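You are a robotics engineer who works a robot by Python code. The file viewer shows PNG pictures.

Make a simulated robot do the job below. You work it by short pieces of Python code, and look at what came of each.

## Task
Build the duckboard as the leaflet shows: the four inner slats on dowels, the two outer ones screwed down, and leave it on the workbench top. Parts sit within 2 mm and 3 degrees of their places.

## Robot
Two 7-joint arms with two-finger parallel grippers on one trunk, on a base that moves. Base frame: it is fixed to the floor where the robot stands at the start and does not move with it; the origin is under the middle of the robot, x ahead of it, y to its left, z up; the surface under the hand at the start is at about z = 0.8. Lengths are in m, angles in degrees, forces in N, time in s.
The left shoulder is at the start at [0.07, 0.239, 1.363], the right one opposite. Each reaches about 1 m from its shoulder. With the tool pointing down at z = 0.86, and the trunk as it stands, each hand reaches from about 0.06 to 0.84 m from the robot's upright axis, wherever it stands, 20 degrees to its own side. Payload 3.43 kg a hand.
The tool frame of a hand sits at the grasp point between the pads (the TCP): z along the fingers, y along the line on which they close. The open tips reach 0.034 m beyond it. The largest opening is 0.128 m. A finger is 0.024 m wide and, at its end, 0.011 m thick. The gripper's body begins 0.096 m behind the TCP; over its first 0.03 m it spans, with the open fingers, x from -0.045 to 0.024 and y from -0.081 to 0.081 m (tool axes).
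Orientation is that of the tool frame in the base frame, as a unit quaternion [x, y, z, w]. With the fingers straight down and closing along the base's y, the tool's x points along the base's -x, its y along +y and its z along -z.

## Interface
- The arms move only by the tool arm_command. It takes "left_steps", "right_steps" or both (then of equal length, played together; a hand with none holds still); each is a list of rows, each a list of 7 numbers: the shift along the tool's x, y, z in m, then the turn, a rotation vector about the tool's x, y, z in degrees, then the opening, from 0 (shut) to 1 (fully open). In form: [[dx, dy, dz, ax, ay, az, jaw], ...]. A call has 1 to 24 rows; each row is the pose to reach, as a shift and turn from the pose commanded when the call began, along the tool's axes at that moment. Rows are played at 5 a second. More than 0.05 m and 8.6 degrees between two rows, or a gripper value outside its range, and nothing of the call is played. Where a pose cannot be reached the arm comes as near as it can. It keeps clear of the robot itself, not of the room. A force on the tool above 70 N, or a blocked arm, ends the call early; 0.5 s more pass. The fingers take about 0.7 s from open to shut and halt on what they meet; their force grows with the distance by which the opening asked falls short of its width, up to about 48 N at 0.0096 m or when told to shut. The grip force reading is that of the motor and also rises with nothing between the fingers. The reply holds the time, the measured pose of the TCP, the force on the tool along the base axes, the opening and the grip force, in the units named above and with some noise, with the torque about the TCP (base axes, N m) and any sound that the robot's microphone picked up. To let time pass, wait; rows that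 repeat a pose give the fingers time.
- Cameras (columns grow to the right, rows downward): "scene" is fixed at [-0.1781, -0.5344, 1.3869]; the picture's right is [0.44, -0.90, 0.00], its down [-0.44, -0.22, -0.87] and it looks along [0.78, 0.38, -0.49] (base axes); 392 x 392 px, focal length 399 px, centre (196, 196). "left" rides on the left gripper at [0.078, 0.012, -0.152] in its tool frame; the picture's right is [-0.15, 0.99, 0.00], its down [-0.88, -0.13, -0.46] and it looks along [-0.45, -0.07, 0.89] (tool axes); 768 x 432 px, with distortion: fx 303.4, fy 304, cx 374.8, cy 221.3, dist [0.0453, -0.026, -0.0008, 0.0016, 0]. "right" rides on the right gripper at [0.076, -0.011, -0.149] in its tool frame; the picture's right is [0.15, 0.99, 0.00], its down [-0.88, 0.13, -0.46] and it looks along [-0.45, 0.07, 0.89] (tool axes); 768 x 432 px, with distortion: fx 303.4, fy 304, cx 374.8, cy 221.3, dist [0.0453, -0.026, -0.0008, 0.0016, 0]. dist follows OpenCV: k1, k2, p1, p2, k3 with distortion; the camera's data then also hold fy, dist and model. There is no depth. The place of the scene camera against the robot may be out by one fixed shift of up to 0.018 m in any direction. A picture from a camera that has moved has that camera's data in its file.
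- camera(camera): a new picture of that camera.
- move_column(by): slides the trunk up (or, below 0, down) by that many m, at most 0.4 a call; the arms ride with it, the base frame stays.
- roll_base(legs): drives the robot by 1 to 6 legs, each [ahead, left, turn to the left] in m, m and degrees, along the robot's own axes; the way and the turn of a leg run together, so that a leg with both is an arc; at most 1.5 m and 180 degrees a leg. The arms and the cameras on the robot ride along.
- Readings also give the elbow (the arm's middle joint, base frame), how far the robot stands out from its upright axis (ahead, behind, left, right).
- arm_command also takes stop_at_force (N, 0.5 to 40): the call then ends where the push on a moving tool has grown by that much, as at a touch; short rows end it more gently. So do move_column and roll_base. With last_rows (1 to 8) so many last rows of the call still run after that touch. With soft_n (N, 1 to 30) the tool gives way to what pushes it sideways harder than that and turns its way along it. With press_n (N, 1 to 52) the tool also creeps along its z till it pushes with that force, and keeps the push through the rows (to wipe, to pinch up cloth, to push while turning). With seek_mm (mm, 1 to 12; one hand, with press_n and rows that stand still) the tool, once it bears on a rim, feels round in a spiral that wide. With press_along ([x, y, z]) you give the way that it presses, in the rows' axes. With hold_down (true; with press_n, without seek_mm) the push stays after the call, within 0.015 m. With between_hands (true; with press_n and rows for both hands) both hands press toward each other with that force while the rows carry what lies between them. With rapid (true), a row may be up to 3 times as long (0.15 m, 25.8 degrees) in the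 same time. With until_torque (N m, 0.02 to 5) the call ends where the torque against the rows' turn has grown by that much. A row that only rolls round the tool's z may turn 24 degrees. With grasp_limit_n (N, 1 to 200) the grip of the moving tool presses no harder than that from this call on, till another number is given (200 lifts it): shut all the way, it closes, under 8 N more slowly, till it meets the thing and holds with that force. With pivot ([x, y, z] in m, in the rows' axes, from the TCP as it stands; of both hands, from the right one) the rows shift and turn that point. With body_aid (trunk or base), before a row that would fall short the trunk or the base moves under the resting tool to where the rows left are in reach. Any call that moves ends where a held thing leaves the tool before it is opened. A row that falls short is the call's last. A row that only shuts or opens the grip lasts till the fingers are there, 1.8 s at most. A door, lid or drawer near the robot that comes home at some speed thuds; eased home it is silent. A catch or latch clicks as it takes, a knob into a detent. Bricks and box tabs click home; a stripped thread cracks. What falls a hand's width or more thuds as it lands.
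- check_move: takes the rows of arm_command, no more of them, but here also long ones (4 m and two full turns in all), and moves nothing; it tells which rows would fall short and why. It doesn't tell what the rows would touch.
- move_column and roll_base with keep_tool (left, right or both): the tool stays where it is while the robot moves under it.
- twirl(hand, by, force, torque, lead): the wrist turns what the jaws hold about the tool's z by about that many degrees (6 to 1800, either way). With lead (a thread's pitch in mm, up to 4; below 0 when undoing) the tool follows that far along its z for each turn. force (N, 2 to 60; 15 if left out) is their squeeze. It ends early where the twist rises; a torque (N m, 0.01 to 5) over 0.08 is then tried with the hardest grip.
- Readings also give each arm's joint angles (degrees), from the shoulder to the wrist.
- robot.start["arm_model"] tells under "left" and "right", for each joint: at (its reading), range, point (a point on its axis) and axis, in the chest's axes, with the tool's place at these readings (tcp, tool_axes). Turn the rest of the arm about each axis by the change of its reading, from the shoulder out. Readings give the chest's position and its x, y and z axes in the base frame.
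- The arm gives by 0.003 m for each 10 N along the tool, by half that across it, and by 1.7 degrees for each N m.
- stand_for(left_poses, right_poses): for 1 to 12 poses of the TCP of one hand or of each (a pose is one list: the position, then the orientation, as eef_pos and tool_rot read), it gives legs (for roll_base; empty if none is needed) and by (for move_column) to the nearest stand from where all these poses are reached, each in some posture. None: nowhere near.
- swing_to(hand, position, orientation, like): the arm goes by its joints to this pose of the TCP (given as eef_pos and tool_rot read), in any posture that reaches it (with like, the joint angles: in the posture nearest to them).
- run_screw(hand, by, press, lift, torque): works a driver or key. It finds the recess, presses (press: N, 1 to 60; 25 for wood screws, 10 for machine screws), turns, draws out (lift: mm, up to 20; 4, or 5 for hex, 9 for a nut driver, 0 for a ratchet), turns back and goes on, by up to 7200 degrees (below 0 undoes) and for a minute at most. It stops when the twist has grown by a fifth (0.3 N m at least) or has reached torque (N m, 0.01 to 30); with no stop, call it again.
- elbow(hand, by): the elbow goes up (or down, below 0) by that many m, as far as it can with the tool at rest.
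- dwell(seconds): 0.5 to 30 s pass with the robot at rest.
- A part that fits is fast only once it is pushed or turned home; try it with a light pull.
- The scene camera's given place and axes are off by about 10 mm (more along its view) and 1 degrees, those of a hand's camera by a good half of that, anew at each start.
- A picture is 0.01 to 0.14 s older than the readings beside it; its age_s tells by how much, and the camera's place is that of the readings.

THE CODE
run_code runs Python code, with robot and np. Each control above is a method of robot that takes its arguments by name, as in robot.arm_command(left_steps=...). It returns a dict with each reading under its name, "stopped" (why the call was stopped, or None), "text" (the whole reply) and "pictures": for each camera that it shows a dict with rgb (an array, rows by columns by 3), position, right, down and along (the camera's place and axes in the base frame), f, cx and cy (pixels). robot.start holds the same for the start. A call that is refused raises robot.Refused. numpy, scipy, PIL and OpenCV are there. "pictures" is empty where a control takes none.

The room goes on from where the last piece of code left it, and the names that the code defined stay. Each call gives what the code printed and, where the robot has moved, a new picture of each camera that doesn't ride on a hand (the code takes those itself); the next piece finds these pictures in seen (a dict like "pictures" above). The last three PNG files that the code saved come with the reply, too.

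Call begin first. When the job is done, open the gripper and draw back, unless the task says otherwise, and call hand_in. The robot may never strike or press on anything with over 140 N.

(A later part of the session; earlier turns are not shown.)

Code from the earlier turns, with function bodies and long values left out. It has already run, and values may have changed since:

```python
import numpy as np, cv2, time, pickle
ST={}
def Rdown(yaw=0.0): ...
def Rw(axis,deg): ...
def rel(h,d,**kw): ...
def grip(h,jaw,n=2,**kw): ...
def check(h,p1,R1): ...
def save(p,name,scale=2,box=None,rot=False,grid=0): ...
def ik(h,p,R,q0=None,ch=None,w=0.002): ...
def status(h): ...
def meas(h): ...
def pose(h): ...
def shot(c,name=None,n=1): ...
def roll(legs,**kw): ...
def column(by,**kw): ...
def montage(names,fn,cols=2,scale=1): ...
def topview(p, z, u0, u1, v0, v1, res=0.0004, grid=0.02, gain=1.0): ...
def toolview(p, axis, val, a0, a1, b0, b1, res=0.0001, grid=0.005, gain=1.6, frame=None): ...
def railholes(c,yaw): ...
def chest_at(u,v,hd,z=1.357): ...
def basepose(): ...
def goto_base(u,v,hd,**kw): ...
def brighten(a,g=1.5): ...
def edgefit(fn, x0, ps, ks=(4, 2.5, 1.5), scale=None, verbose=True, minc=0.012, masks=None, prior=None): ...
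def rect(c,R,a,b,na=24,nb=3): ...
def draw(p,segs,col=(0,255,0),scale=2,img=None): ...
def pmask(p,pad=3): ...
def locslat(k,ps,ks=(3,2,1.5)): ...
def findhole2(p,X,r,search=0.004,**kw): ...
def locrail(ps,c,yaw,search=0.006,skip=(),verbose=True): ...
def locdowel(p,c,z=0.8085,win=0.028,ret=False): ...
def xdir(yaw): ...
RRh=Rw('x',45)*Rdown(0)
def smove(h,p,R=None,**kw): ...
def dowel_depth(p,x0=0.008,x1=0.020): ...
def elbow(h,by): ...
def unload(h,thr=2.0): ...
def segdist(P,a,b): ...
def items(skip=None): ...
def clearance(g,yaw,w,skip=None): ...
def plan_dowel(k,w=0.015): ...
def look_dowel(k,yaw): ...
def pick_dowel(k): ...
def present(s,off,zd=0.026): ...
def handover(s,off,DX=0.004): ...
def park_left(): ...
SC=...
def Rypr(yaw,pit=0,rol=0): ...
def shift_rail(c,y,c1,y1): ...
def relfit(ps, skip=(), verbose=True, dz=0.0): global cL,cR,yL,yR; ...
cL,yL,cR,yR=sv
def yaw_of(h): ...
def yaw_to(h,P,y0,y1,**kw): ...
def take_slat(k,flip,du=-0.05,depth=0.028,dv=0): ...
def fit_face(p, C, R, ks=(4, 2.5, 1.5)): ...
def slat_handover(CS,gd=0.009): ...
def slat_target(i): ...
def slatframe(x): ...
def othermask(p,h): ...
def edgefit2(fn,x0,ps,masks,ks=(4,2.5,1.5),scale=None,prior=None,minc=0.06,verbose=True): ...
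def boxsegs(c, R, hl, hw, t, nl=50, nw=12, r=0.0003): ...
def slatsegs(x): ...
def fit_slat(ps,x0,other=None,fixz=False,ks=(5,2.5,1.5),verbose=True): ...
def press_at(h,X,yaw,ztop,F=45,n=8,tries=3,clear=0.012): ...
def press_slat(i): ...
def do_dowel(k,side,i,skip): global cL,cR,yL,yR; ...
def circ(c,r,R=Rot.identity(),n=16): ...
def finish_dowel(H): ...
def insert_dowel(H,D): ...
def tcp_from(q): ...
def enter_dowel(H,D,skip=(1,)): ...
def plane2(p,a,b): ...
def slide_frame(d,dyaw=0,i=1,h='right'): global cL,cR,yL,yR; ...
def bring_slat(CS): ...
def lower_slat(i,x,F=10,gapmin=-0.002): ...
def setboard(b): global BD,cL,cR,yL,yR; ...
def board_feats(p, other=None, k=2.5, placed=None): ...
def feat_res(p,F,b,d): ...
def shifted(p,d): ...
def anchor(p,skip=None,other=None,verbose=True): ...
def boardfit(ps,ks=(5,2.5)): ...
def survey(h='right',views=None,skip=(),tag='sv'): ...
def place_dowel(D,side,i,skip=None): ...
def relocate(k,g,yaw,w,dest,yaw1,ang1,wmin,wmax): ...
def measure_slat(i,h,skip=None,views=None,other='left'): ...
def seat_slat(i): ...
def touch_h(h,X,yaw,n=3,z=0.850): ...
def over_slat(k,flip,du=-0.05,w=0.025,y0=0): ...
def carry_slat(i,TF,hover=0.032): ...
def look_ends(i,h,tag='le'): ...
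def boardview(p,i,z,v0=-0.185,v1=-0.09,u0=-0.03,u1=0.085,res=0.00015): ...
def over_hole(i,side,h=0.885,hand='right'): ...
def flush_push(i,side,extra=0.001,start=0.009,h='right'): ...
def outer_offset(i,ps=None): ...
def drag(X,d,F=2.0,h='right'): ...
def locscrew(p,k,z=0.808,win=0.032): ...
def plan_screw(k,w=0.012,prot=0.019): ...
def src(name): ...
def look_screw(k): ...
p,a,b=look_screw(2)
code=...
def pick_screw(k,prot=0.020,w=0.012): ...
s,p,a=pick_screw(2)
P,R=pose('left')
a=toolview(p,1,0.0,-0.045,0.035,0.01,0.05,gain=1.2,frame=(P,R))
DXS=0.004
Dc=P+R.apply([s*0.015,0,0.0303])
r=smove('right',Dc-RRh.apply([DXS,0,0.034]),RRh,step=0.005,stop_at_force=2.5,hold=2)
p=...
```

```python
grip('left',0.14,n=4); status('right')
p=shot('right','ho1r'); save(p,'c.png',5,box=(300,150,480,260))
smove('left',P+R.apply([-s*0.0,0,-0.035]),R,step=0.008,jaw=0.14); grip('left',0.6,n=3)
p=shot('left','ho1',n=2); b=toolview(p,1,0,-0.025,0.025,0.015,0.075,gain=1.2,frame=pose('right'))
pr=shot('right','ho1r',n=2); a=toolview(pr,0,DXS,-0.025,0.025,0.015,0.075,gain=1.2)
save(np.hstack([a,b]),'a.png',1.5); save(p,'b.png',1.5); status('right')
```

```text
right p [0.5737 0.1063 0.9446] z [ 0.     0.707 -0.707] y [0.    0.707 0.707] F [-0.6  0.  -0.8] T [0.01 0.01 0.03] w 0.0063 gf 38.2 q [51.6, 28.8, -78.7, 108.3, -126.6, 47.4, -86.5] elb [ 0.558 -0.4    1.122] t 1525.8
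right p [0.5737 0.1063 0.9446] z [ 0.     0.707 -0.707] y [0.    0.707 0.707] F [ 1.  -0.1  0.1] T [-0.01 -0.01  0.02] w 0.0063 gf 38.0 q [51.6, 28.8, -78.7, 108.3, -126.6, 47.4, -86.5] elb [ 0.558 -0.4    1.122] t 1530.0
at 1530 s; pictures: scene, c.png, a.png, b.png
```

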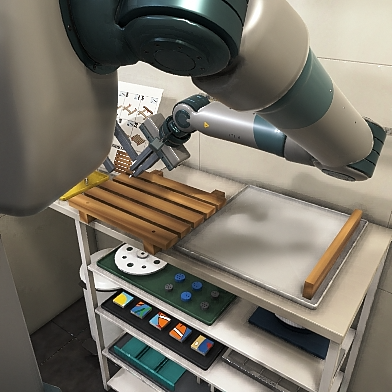

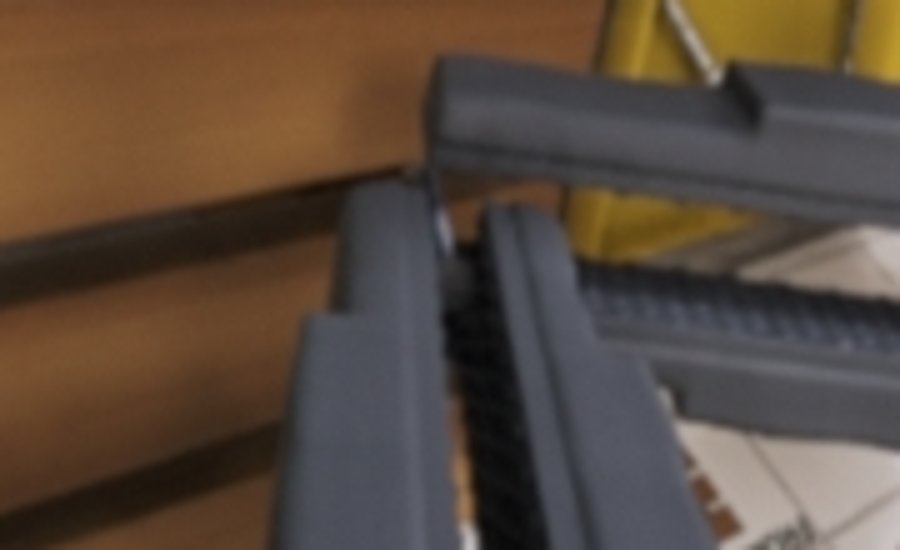

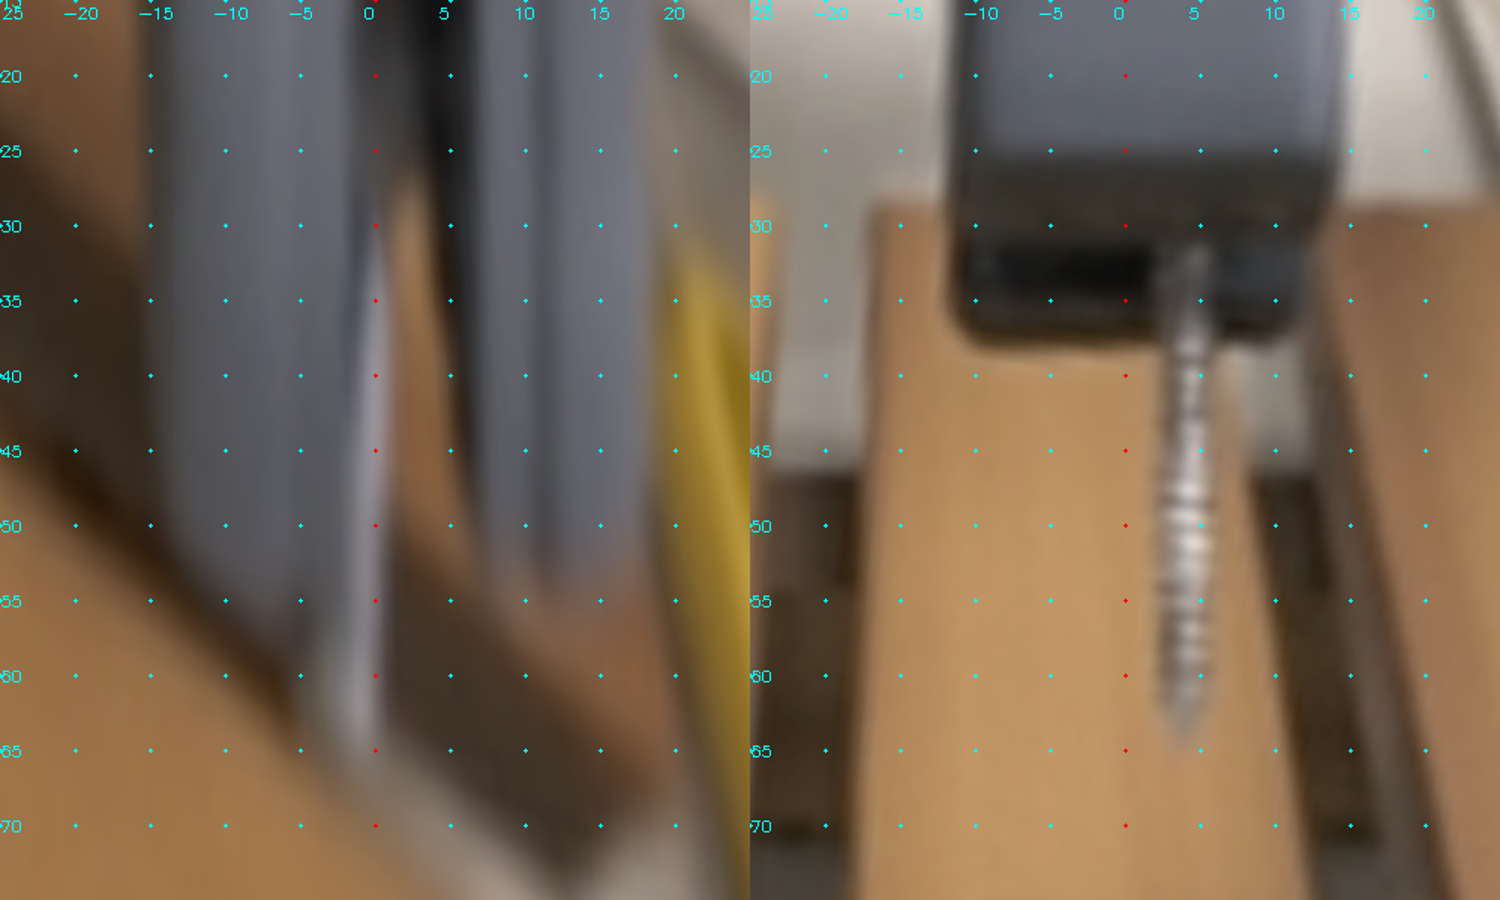

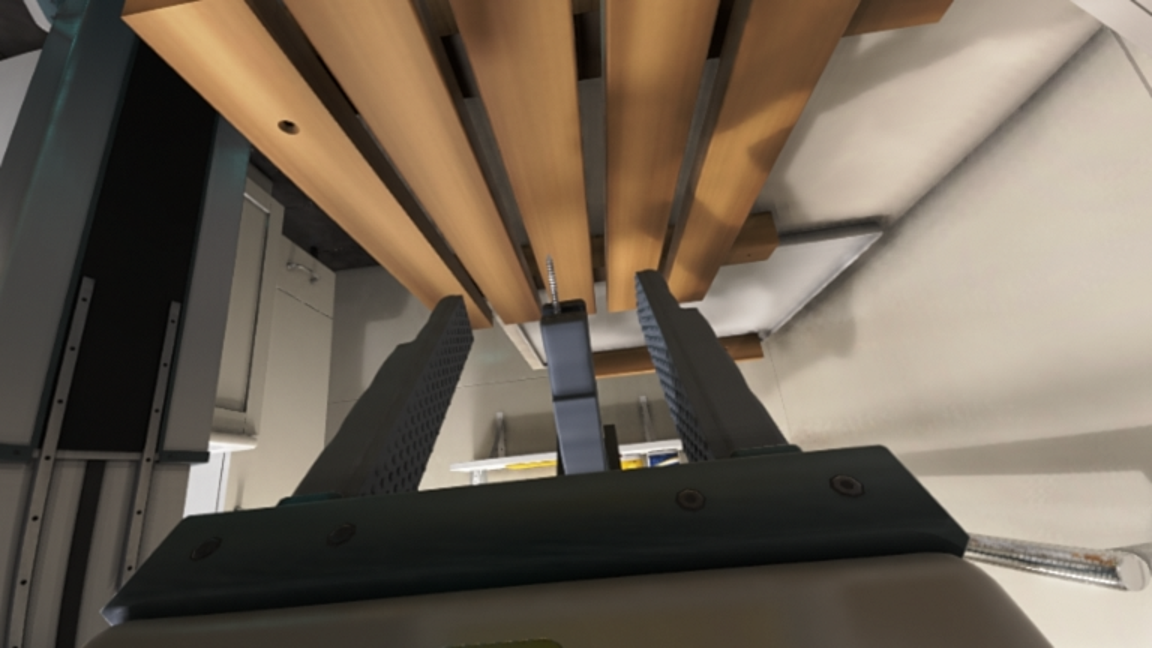

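```python
TIP=np.array([0.0038,-0.0013,0.0655])
RLo=Rw('x',-45)*Rdown(-90)
HL0=railholes(cL,yL)[0]+[0.0005,0,0.018]; HR0=railholes(cR,yR)[0]+[0.0003,0,0.018]; print(HL0,HR0)
Pl=np.array([HL0[0],HL0[1]+0.085,0.915])
print(ik('left',Pl,RLo)[0].round(0),ik('left',Pl,RLo)[3].round(3))
Pr=HL0+[0,0,0.012]-Rdown(0).apply(TIP)
print(ik('right',Pr,Rdown(0))[0].round(0),ik('right',Pr,Rdown(0))[1:3],ik('right',Pr,Rdown(0))[3].round(3)); print(check('right',Pr,Rdown(0)))
```

```text
[0.4665 0.2069 0.85  ] [ 0.4654 -0.0233  0.85  ]
[ 63.  58. -95.  92. 125. -57. -96.] [[0.089 0.065 1.357]
 [0.067 0.138 1.357]
 [0.092 0.26  1.327]
 [0.178 0.536 1.241]
 [0.275 0.532 1.184]
 [0.466 0.459 1.082]
 [0.466 0.42  1.043]]
[  65.   -8.  -90.   82. -115.   90.  -73.] (np.float64(3.6159157131719957e-06), np.float64(0.0026460936361398157)) [[ 0.185 -0.247  1.357]
 [ 0.207 -0.32   1.357]
 [ 0.312 -0.27   1.303]
 [ 0.543 -0.122  1.177]
 [ 0.539 -0.01   1.163]
 [ 0.47   0.208  1.164]
 [ 0.47   0.208  1.109]]
every row is in reach
at 1530 s; pictures: scene
```

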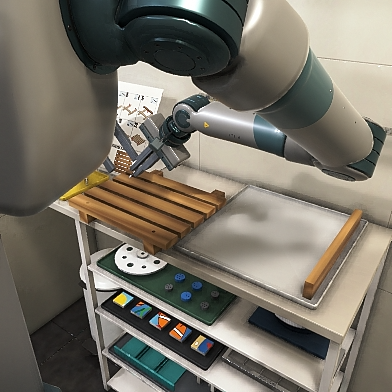

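```python
Pl=np.array([HL0[0],HL0[1]+0.095,0.915])
smove('left',[0.52,0.29,0.95],RLo); smove('left',Pl,RLo,hold=2)
smove('right',Pr+[0.03,-0.04,0.03],Rdown(0)); smove('right',Pr,Rdown(0),step=0.012,hold=2)
code='''
def sideviews(H,z0=-0.012,z1=0.05):
    pl=shot('left','sl',n=2); pr=shot('right','sr',n=2)
    F=(np.array(H),Rdown(0))
    a=toolview(pl,1,0,-0.02,0.02,-z1,-z0,gain=1.3,frame=F); b=toolview(pr,0,0,-0.02,0.02,-z1,-z0,gain=1.3,frame=F)
    c=topview(pr,H[2],H[0]-0.02,H[0]-0.02+(z1-z0),H[1]-0.02,H[1]+0.02,0.0001,0.005,1.3)
    n=min(len(a),len(b),len(c))
    return np.hstack([a[:n],b[:n],c[:n]]),pl,pr
'''
open('lib42.py','a').write(code); exec(code)
im,pl,pr=sideviews(HL0); save(im,'a.png',1.3); save(pl,'b.png',1.5); save(pr,'c.png',1.5); status('right'); status('left')
```

```text
right p [0.4701 0.2082 0.9278] z [ 0.  0. -1.] y [0.001 1.    0.   ] F [1.4 0.1 0. ] T [-0.03 -0.02 -0.01] w 0.0063 gf 38.2 q [65.7, -7.6, -91.4, 83.9, -114.4, 89.3, -70.8] elb [ 0.547 -0.125  1.183] t 1537.8
left p [0.4664 0.3022 0.9154] z [-0.001 -0.707 -0.707] y [ 1.    -0.001 -0.   ] F [ 0.4 -0.7  0.2] T [-0.03 -0.02 -0.02] w 0.0771 gf 0.1 q [64.0, 59.3, -95.6, 91.9, 126.2, -57.5, -97.3] elb [0.175 0.541 1.245] t 1537.8
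at 1538 s; pictures: scene, a.png, b.png, c.png
```

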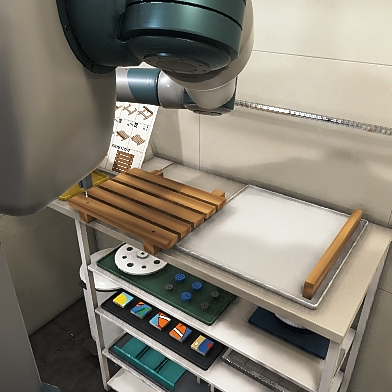

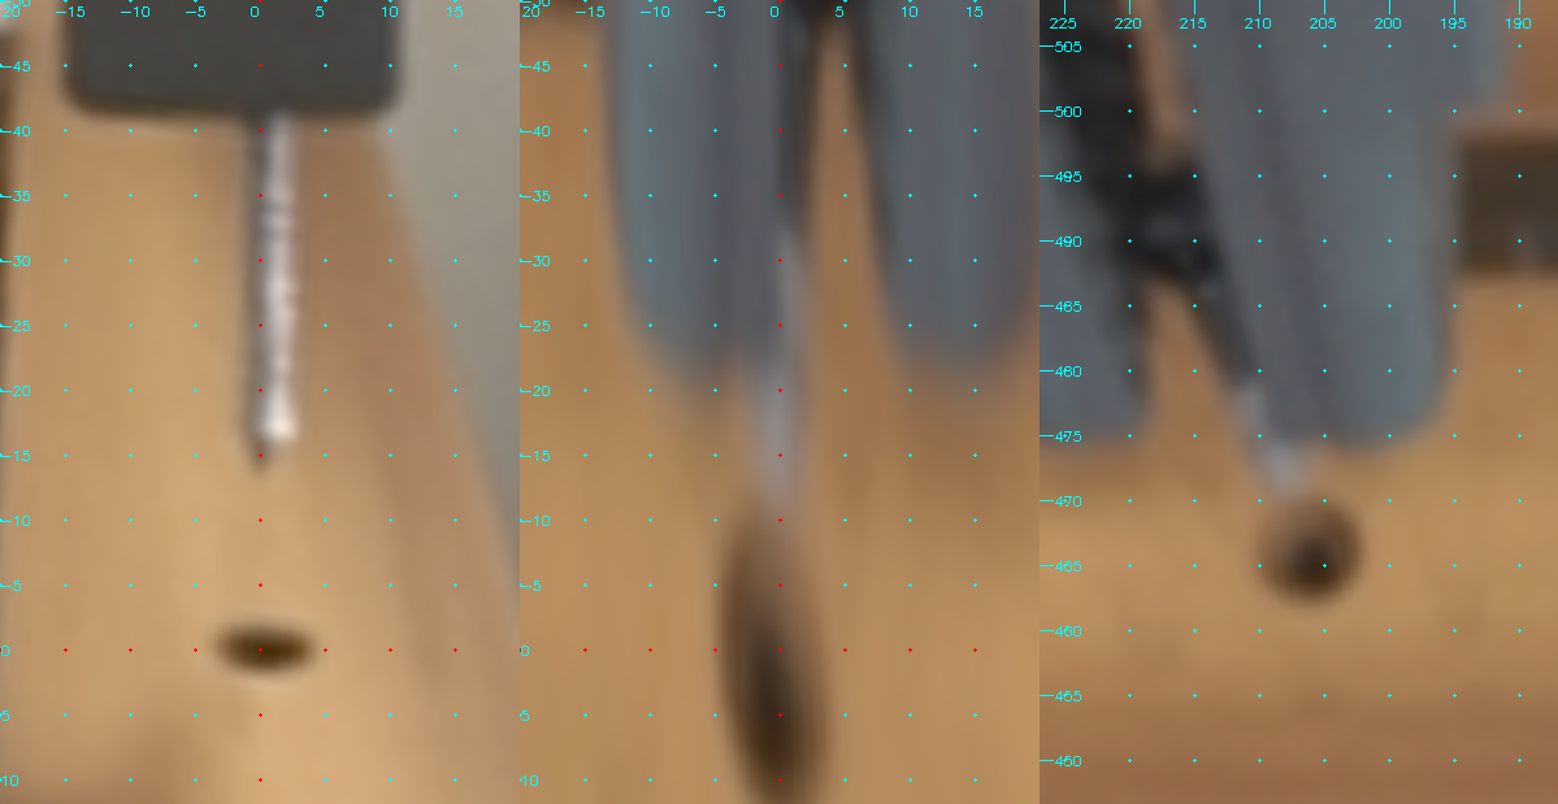

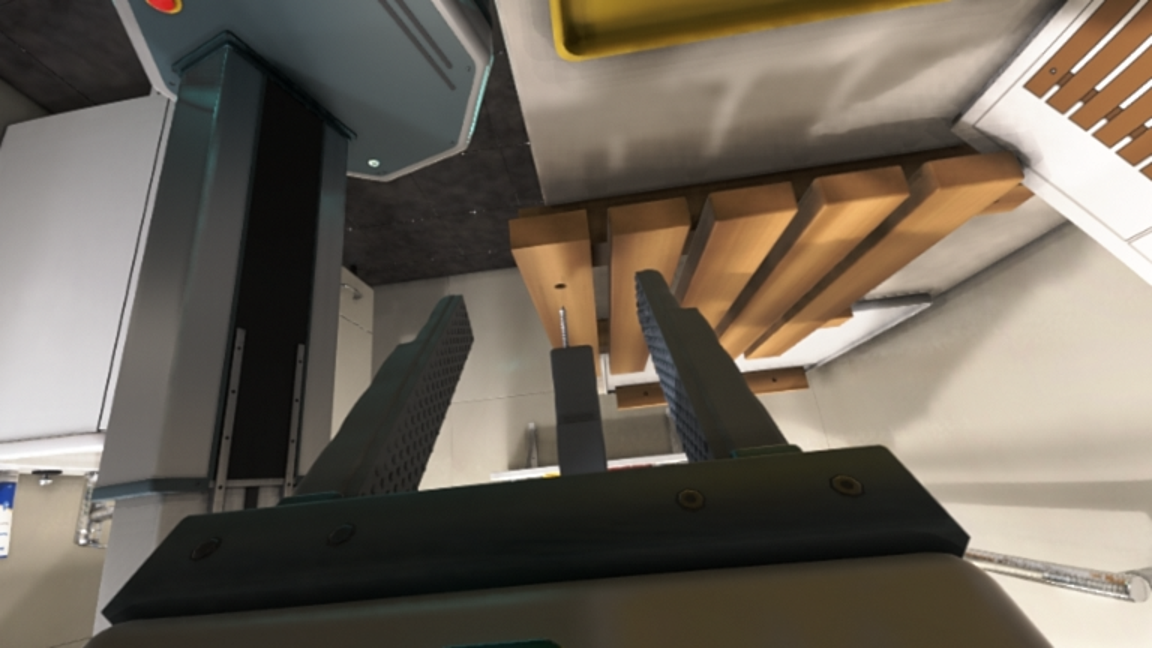

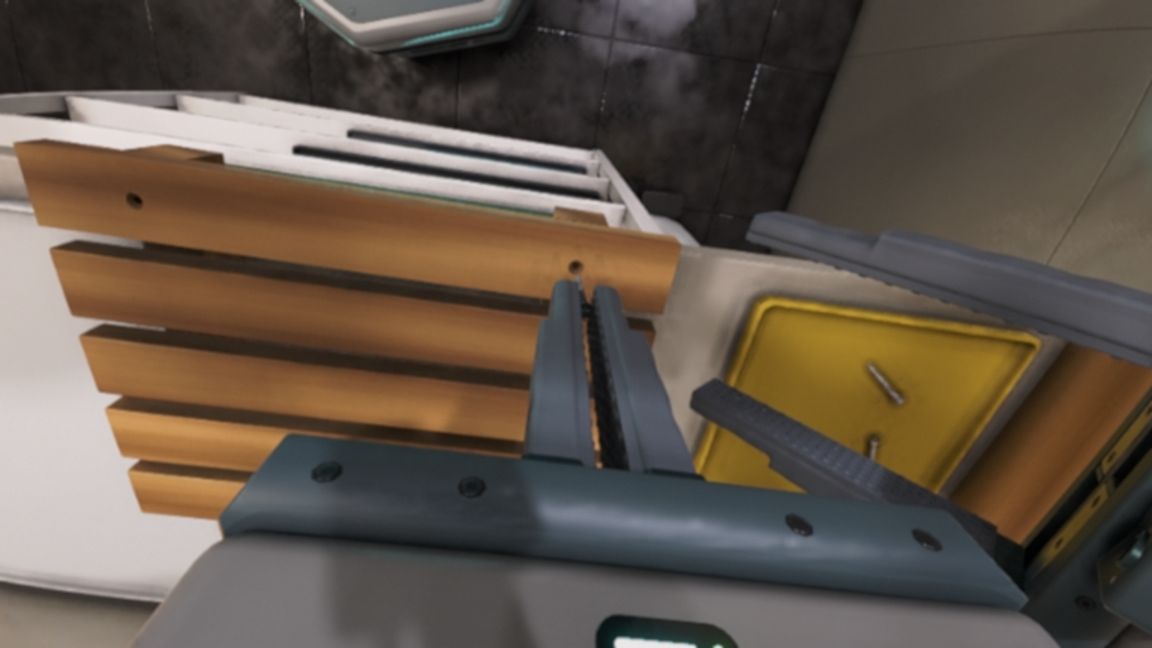

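```python
Rs=Rw('x',2.3)*Rdown(0)
T0=pose('right')[0]+pose('right')[1].apply(TIP)+[0.0001,-0.0003,0]
smove('right',T0-[0,0,0.008]-Rs.apply(TIP),Rs,step=0.003,astep=1,hold=2)
im0,pl,pr=sideviews(HL0); save(im0,'a.png',1.2)
r=smove('right',np.r_[T0[:2],0.850-0.010]-Rs.apply(TIP),Rs,step=0.0015,hold=2,stop_at_force=2); status('right')
im,pl,pr=sideviews(HL0); save(im,'b.png',1.2)
```

```text
right p [0.4703 0.2053 0.9054] z [ 0.001  0.04  -0.999] y [-0.     0.999  0.04 ] F [ 0.3  0.1 -0.3] T [-0.02 -0.03  0.01] w 0.0063 gf 38.0 q [63.8, -6.1, -92.7, 84.7, -117.2, 85.6, -71.0] elb [ 0.546 -0.134  1.173] t 1542.6
at 1544 s; pictures: scene, a.png, b.png
```

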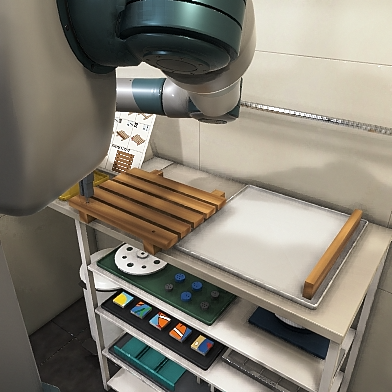

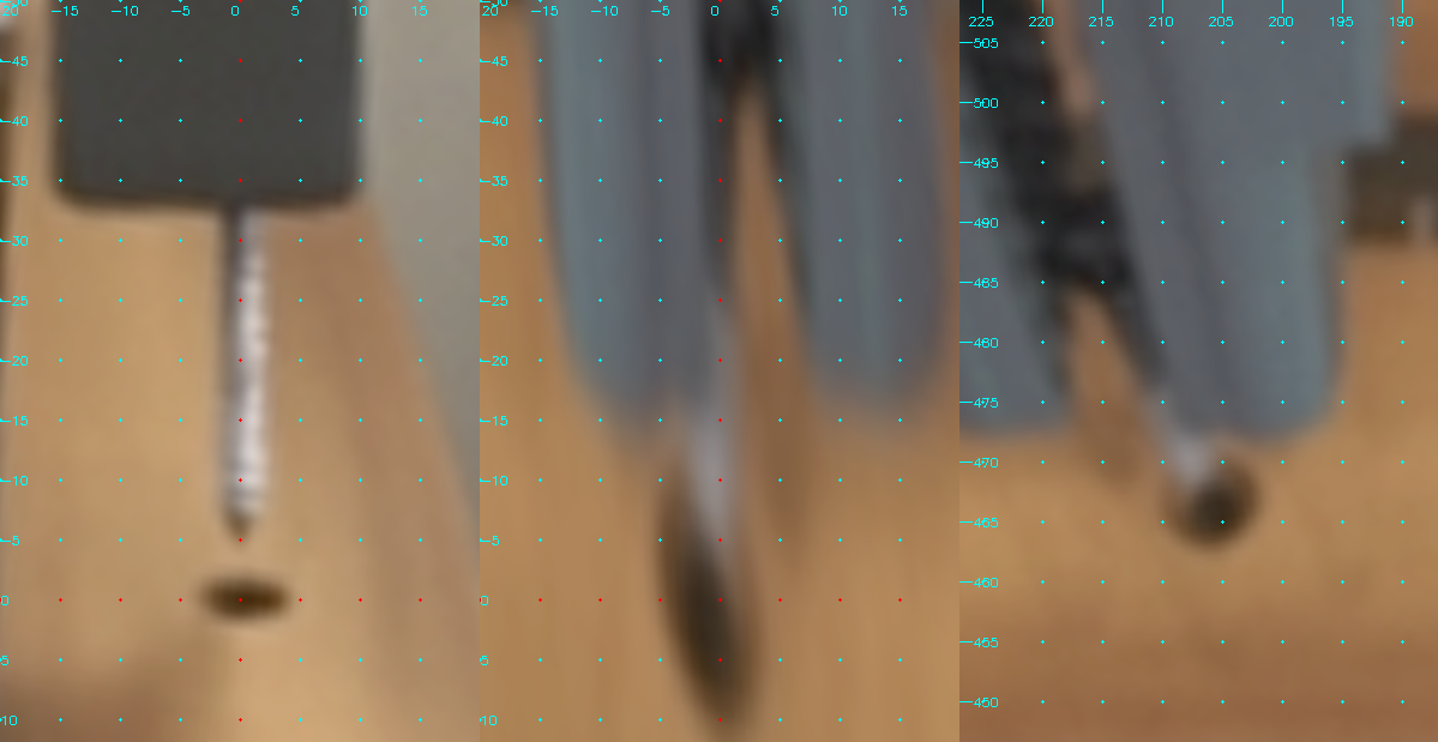

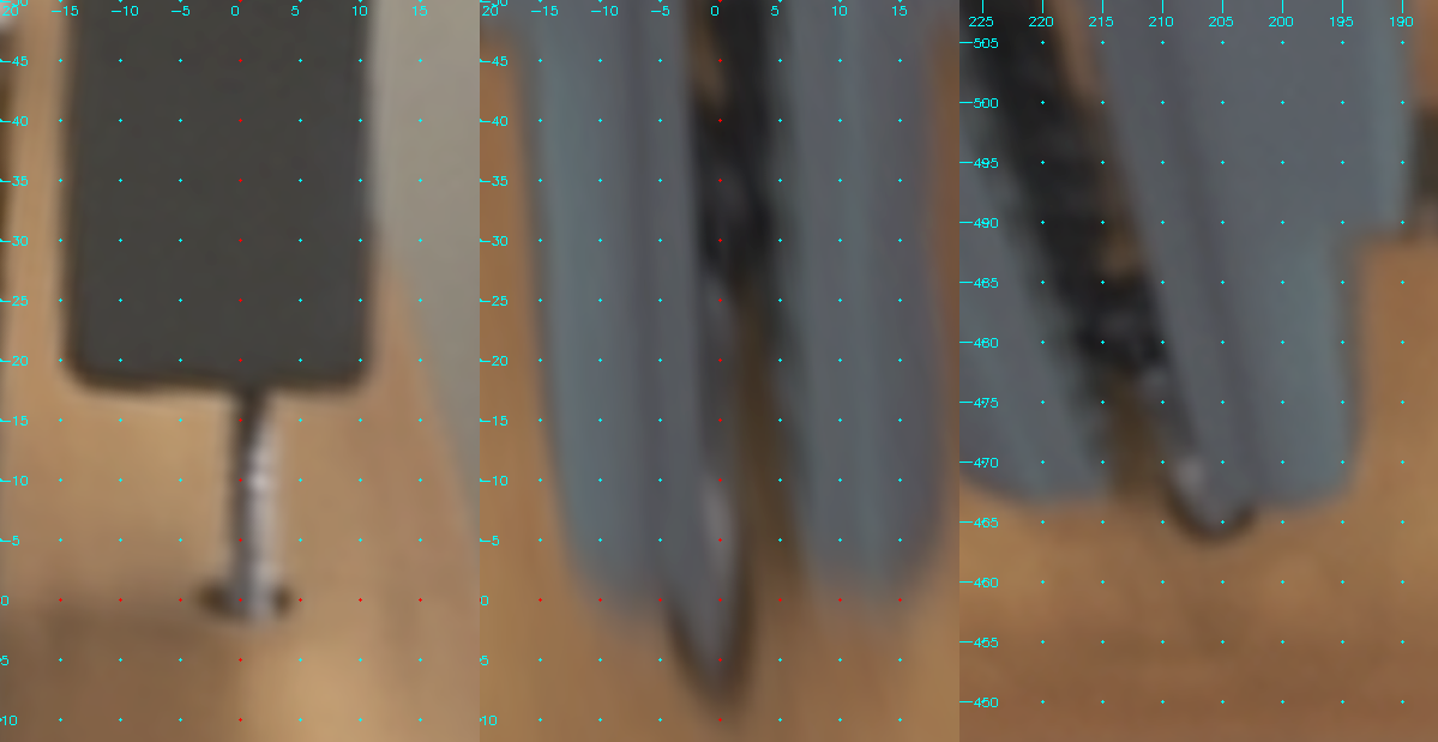

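```python
r=smove('right',np.r_[T0[:2],0.850-0.027]-Rs.apply(TIP),Rs,step=0.001,hold=2,stop_at_force=3); status('right')
print('depth',0.850-(meas('right')[0]+Rs.apply(TIP))[2])
im,pl,pr=sideviews(HL0); save(im,'b.png',1.2)
```

```text
STOPPED right stopped in row 14 (right hand): the force on the tool changed by as much as was asked; the commanded pose now lies on the row's line, as far along as the tool got
right p [0.4704 0.206  0.8944] z [ 0.001  0.042 -0.999] y [-0.001  0.999  0.042] F [-0.9  0.9  0. ] T [0.03 0.07 0.02] w 0.0063 gf 38.1 q [63.1, -6.1, -93.3, 83.7, -117.6, 84.5, -71.6] elb [ 0.543 -0.135  1.164] t 1547.0
depth 0.021099404210288553
at 1548 s; pictures: scene, b.png
```

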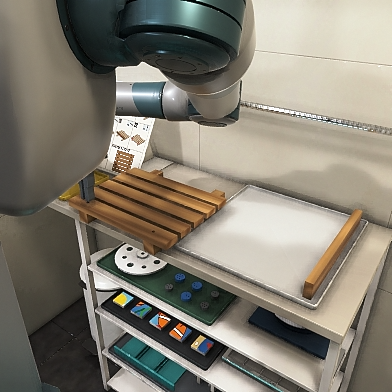

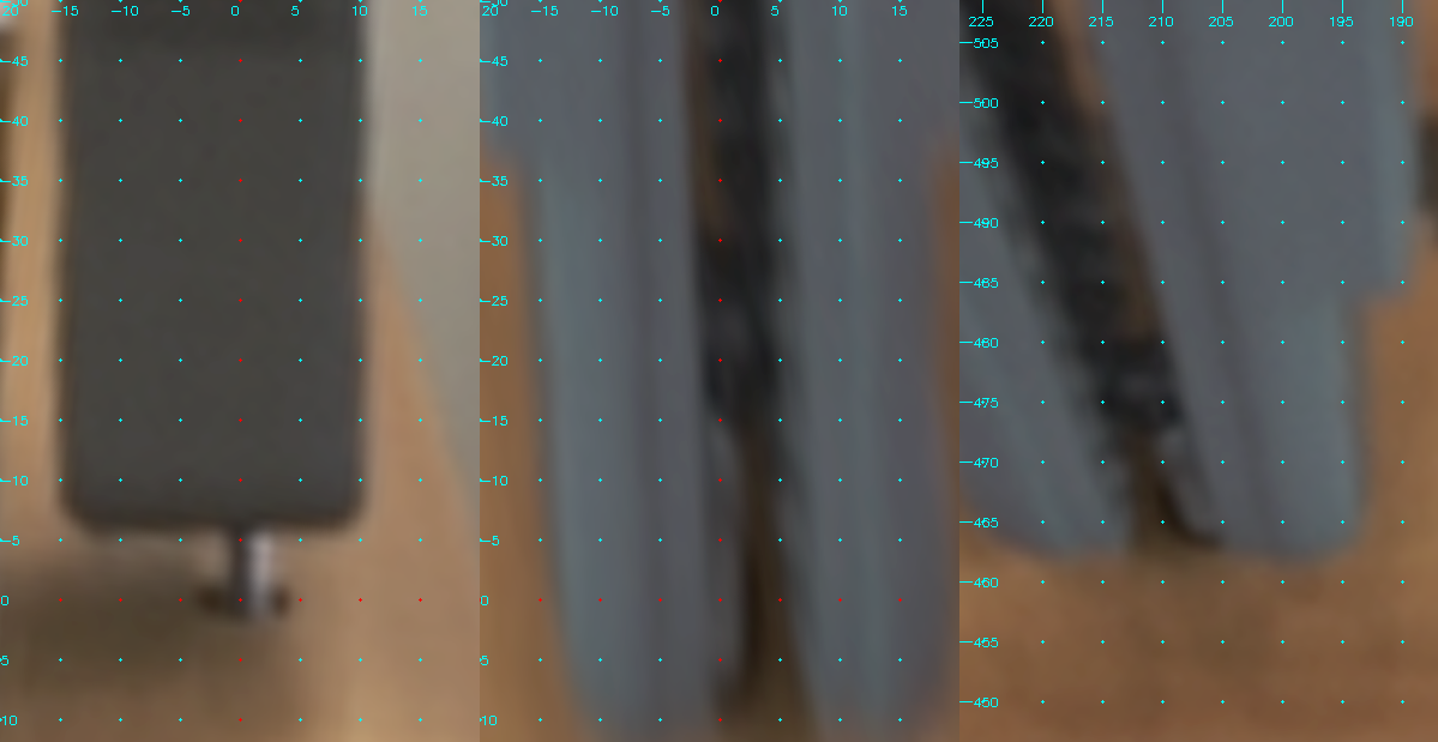

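```python
grip('right',0.2,n=4)
rel('right',[0,0,0.035],step=0.008,hold=2)
im,pl,pr=sideviews(HL0); save(im,'b.png',1.2); status('right')
```

```text
right p [0.4701 0.2063 0.9289] z [ 0.001  0.042 -0.999] y [-0.001  0.999  0.042] F [ 0.2 -0.6  0.2] T [0.02 0.03 0.03] w 0.0255 gf 0.1 q [65.7, -5.9, -91.5, 86.4, -115.2, 87.1, -70.2] elb [ 0.552 -0.134  1.183] t 1551.6
at 1552 s; pictures: scene, b.png
```

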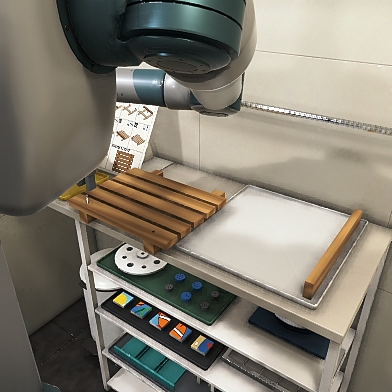

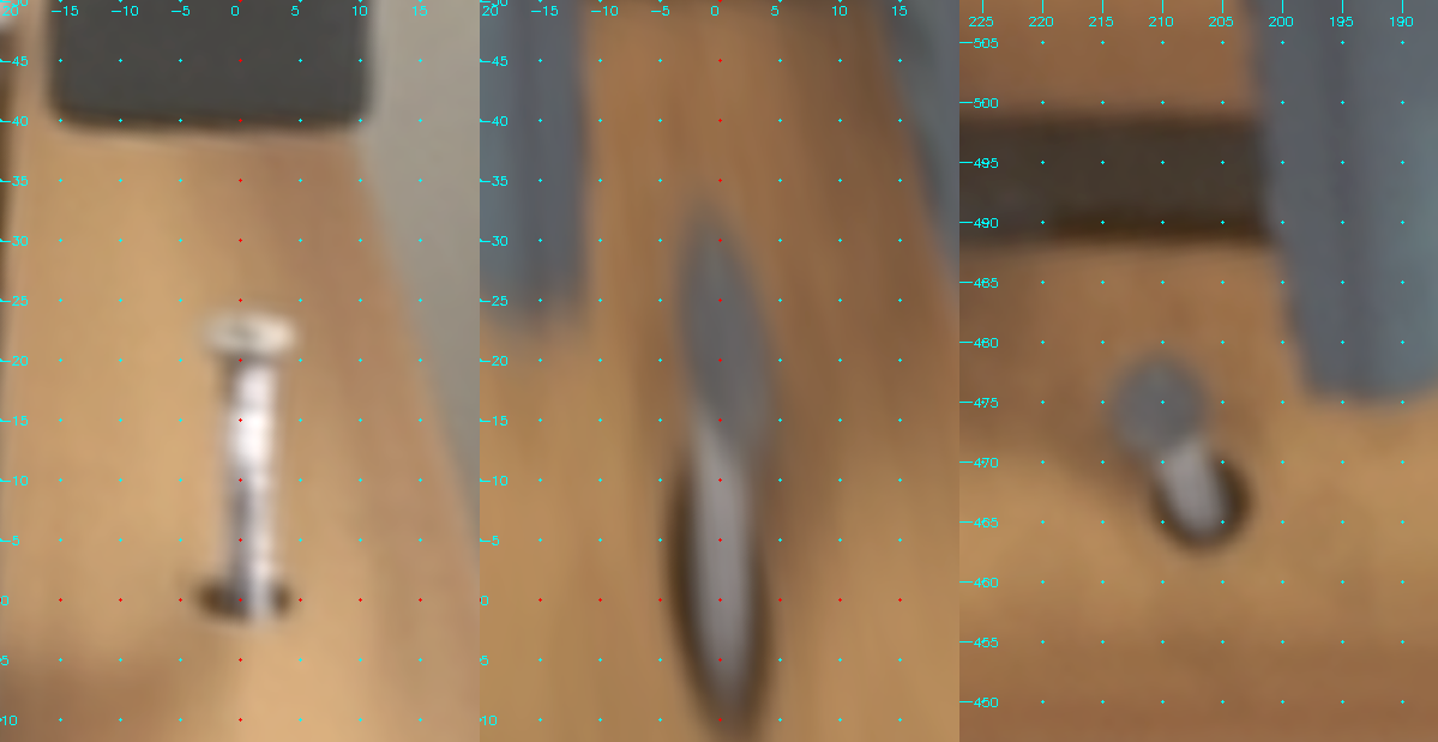

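```python
del SC[2]
smove('right',[0.50,0.12,0.99],Rdown(0)); smove('right',[0.56,-0.02,0.99],RRh,jaw=0.16)
smove('left',[0.53,0.33,0.96],Rdown(-45)); smove('left',[0.54,0.41,0.93],Rdown(20))
p,a,b=look_screw(4); c=(a+b)/2
save(topview(p,0.808,c[0]-0.035,c[0]+0.035,c[1]-0.035,c[1]+0.035,0.0001,0.005),'b.png',1)
if np.linalg.norm(a-SC[4][0])<0.003 and np.linalg.norm(b-SC[4][1])<0.003:
    SC[4]=[tuple(a),tuple(b)]
    s,p,a=pick_screw(4); save(a,'a.png',1)
```

```text
screw 4 [0.5485 0.4639] [0.5212 0.4271] 0.04584537557963057
plan 53.56679057841377 -1 [0.5295 0.4382] 0.02116664095898252
STOPPED left stopped in row 7 (left hand): the force on the tool changed by as much as was asked; the commanded pose now lies on the row's line, as far along as the tool got
left p [0.5294 0.4391 0.8411] z [ 0.001  0.005 -1.   ] y [-0.806  0.592  0.002] F [-1.1  0.1  0.5] T [0.01 0.06 0.01] w 0.0118 gf 0.0 q [74.5, 49.4, -110.4, 84.7, 81.0, -57.2, 76.5] elb [0.256 0.512 1.265] t 1570.0
left p [0.5294 0.4391 0.8411] z [ 0.001  0.005 -1.   ] y [-0.806  0.592  0.002] F [ 1.1 -0.6  0.4] T [ 0.01 -0.05 -0.02] w 0.0024 gf 24.6 q [74.5, 49.4, -110.4, 84.6, 81.1, -57.1, 76.2] elb [0.256 0.512 1.265] t 1571.0
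held 0.0024
at 1574 s; pictures: scene, b.png, a.png
```

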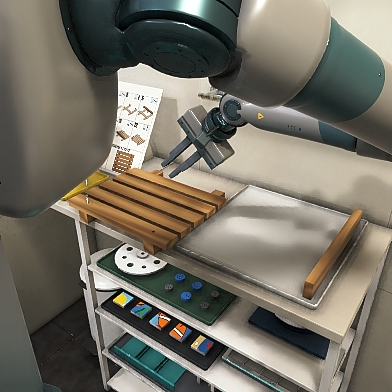

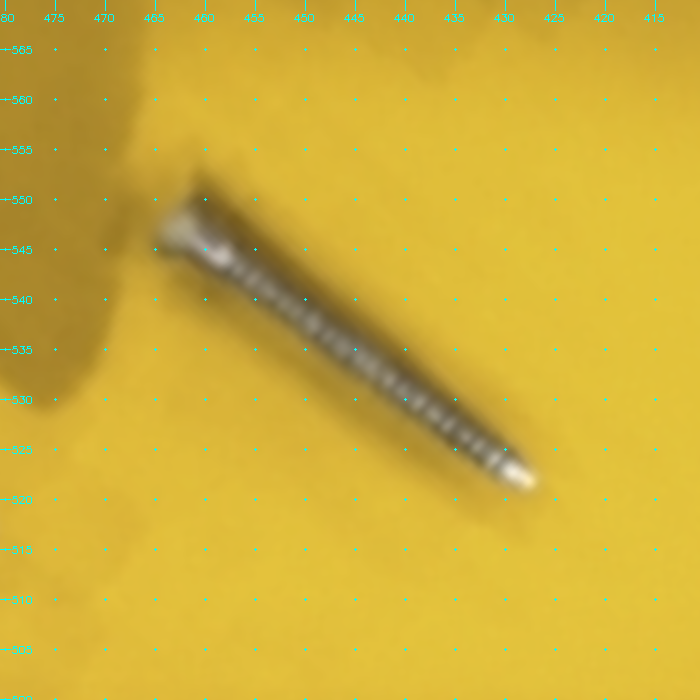

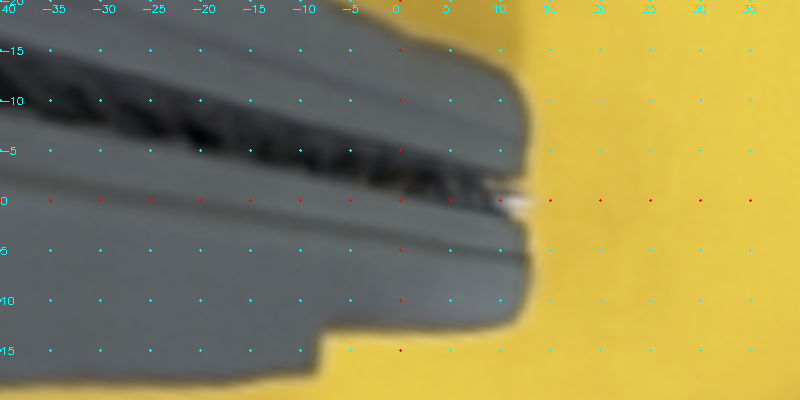

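```python
code='''
def screw_present(s):
    present(s,0.016,zd=0.031)
    P,R=pose('left'); Dc=P+R.apply([s*0.015,0,0.0305])
    smove('right',Dc-RRh.apply([DXS,0,0.034+0.03]),RRh,jaw=0.16,hold=2)
    p=shot('right','ho0',n=2)
    return toolview(p,0,s*0.030,-0.02,0.02,0.012,0.05,gain=1.2,frame=(P,R)),p
def screw_take(s,zd):
    P,R=pose('left'); Dc=P+R.apply([s*0.015,0,zd])
    smove('right',Dc-RRh.apply([DXS,0,0.034+0.02]),RRh,jaw=0.16,hold=2)
    r=smove('right',Dc-RRh.apply([DXS,0,0.034]),RRh,step=0.005,stop_at_force=2.5,hold=2)
    if r['stopped']: raise Exception('touch')
    grip('right',0.0,n=4,grasp_limit_n=15); status('right')
    if not 0.0052<ST['right_width']<0.0085: raise Exception('right grip odd')
    grip('left',0.14,n=4)
    smove('left',P+R.apply([0,0,-0.035]),R,step=0.008,jaw=0.14); grip('left',0.6,n=3)
    p=shot('left','ho1',n=2); b=toolview(p,1,0,-0.025,0.025,0.015,0.075,gain=1.2,frame=pose('right'))
    pr=shot('right','ho1r',n=2); a=toolview(pr,0,DXS,-0.025,0.025,0.015,0.075,gain=1.2)
    return np.hstack([a,b])
'''
open('lib42.py','a').write(code); exec(code)
del SC[4]
smove('left',[0.55,0.40,0.93],Rdown(10))
a,p=screw_present(s); save(a,'a.png',2)
```

```text
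at 1582 s; pictures: scene, a.png
```

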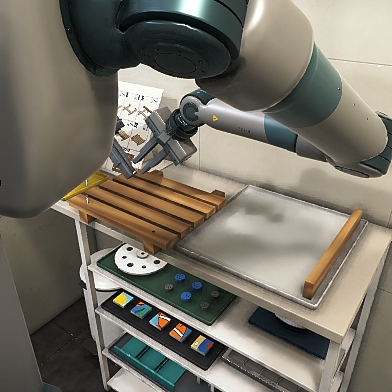

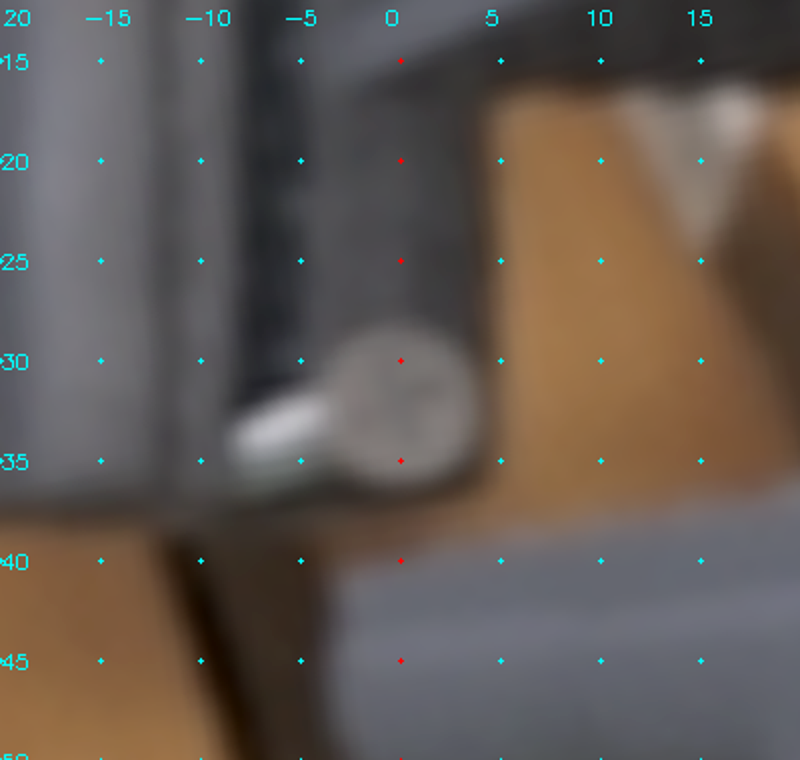

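```python
im=screw_take(s,0.0322); save(im,'a.png',1.4)
```

```text
right p [0.574  0.1048 0.9424] z [-0.     0.707 -0.707] y [-0.     0.707  0.707] F [ 0.9  1.3 -0.8] T [ 0.01 -0.01 -0.04] w 0.0066 gf 34.2 q [51.6, 29.1, -78.7, 108.2, -126.2, 46.9, -87.1] elb [ 0.555 -0.398  1.117] t 1586.0
at 1591 s; pictures: scene, a.png
```

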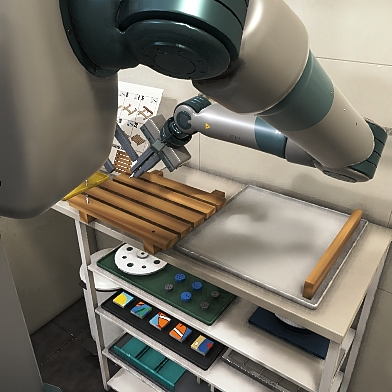

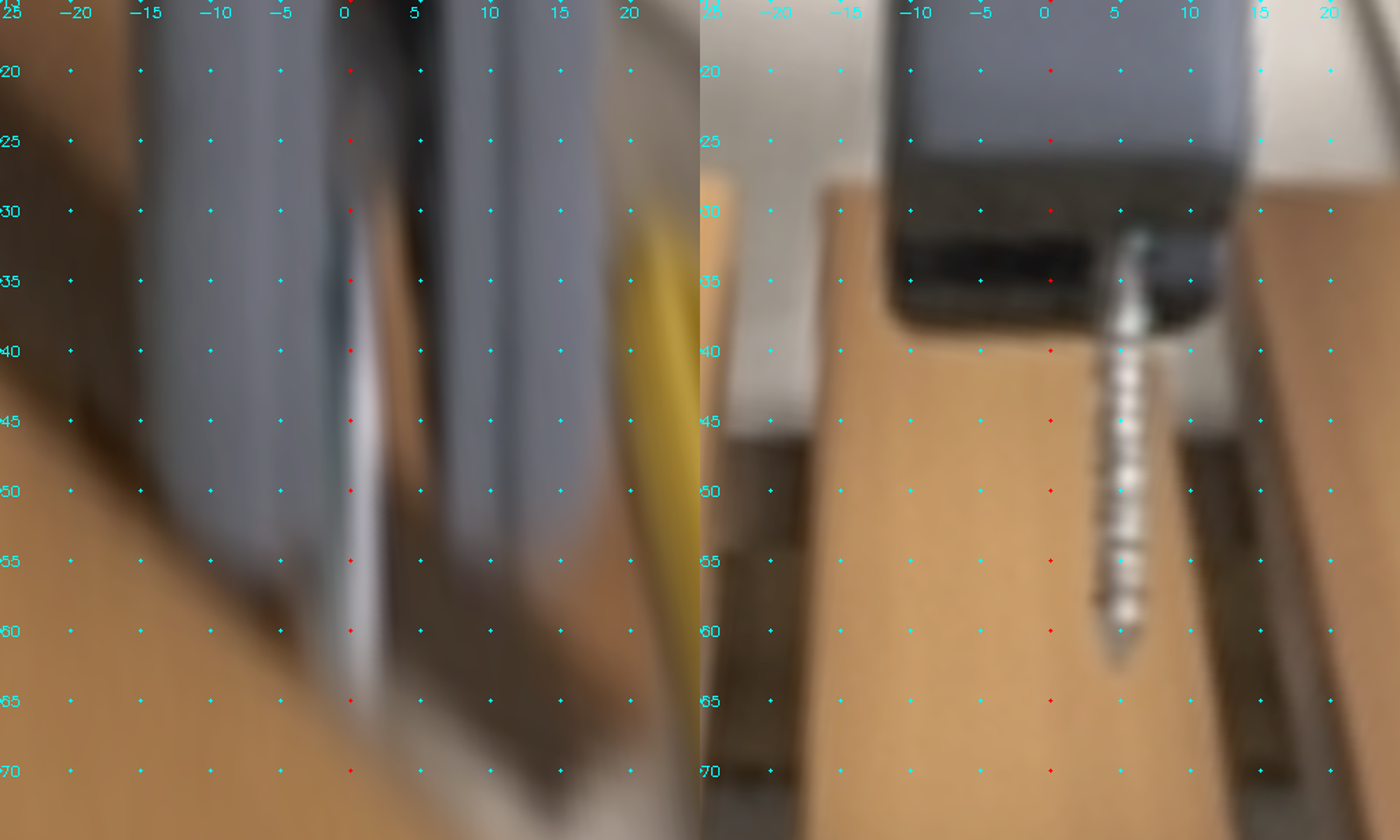

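```python
TIP=np.array([0.0050,0.0003,0.0635])
Pr=HR0+[0,0,0.006]-Rdown(0).apply(TIP)
smove('right',Pr+[0.03,0.0,0.04],Rdown(0)); smove('right',Pr,Rdown(0),step=0.012,hold=2)
Pl=np.array([HR0[0],HR0[1]+0.10,0.92])
smove('left',Pl+[0,0.05,0.02],RLo); smove('left',Pl,RLo,hold=2)
im,pl,pr=sideviews(HR0); save(im,'a.png',1.2); status('right'); status('left')
```

```text
right p [ 0.4703 -0.0237  0.9195] z [-0.002 -0.001 -1.   ] y [-0.001  1.    -0.001] F [ 0.  -0.3  0.5] T [ 0.   -0.02  0.02] w 0.0066 gf 34.3 q [61.2, 22.3, -92.5, 121.0, -119.6, 92.3, -64.5] elb [ 0.588 -0.343  1.159] t 1598.7
left p [0.4645 0.0766 0.9201] z [-0.001 -0.707 -0.707] y [ 1.    -0.001 -0.   ] F [ 0.6 -0.8 -0.2] T [-0.01  0.01  0.02] w 0.0766 gf 0.3 q [63.6, 44.8, -99.4, 112.3, 98.7, -39.1, -56.3] elb [0.263 0.49  1.208] t 1598.7
at 1599 s; pictures: scene, a.png
```

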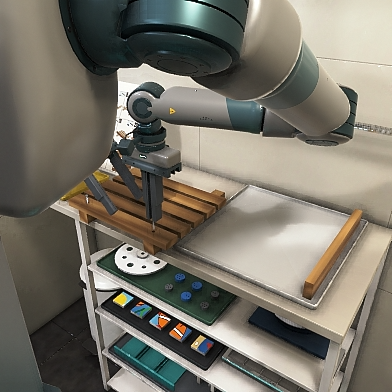

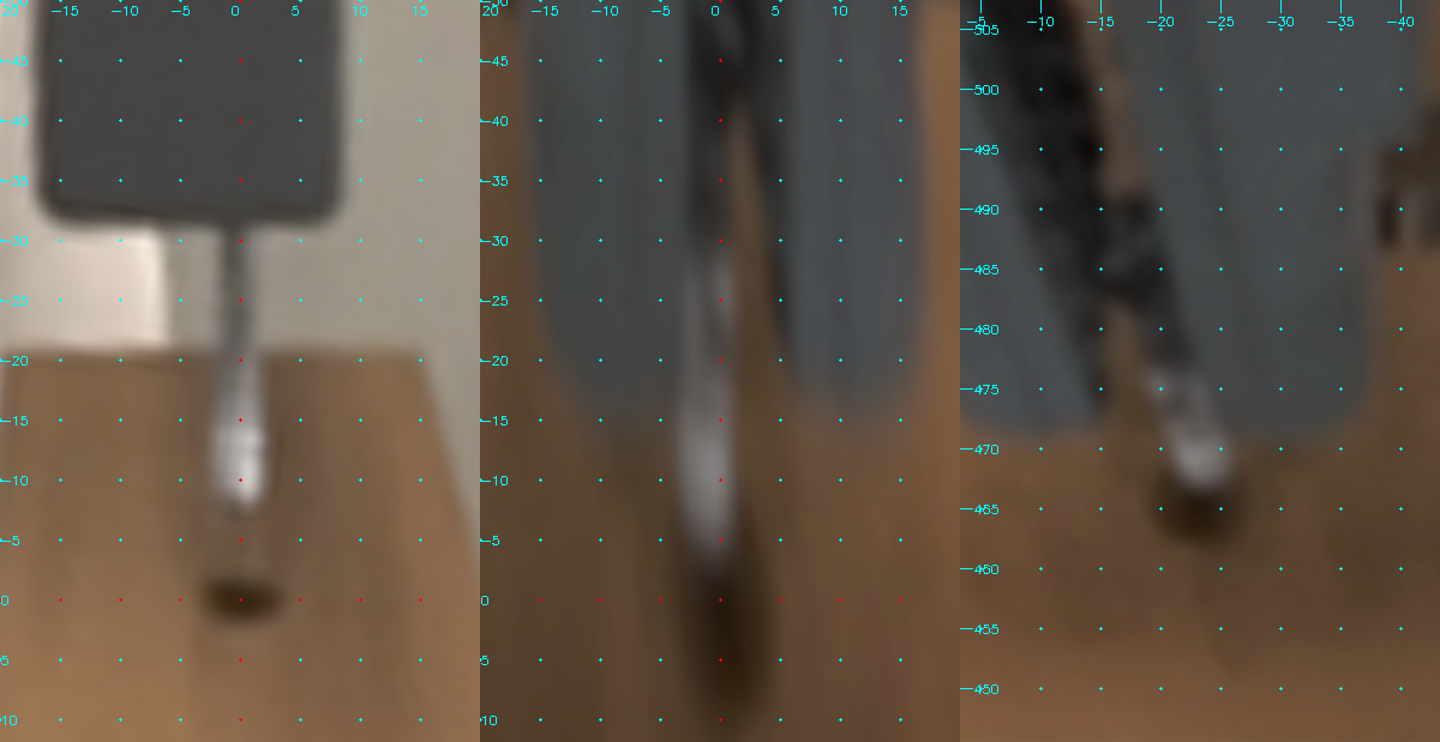

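```python
Rs=pose('right')[1]
T0=pose('right')[0]+Rs.apply(TIP)+[-0.0004,0.0011,0]
smove('right',T0-[0,0,0.002]-Rs.apply(TIP),Rs,step=0.001,hold=2)
im0,pl,pr=sideviews(HR0); save(im0,'a.png',1.1)
r=smove('right',np.r_[T0[:2],0.850-0.010]-Rs.apply(TIP),Rs,step=0.0015,hold=2,stop_at_force=2); status('right')
if not r['stopped']:
    r=smove('right',np.r_[T0[:2],0.850-0.026]-Rs.apply(TIP),Rs,step=0.001,hold=2,stop_at_force=3); status('right')
print('depth',0.850-(meas('right')[0]+Rs.apply(TIP))[2])
im,pl,pr=sideviews(HR0); save(im,'b.png',1.1)
```

```text
STOPPED right stopped in row 10 (right hand): the force on the tool changed by as much as was asked; the commanded pose now lies on the row's line, as far along as the tool got
right p [ 0.4698 -0.0228  0.907 ] z [-0.006 -0.002 -1.   ] y [-0.003  1.    -0.002] F [-0.4  0.3  0. ] T [ 0.01 -0.01 -0.02] w 0.0066 gf 34.4 q [60.4, 22.0, -93.2, 119.8, -120.9, 91.4, -65.0] elb [ 0.584 -0.341  1.154] t 1603.3
depth 0.006491112250735842
at 1604 s; pictures: scene, a.png, b.png
```

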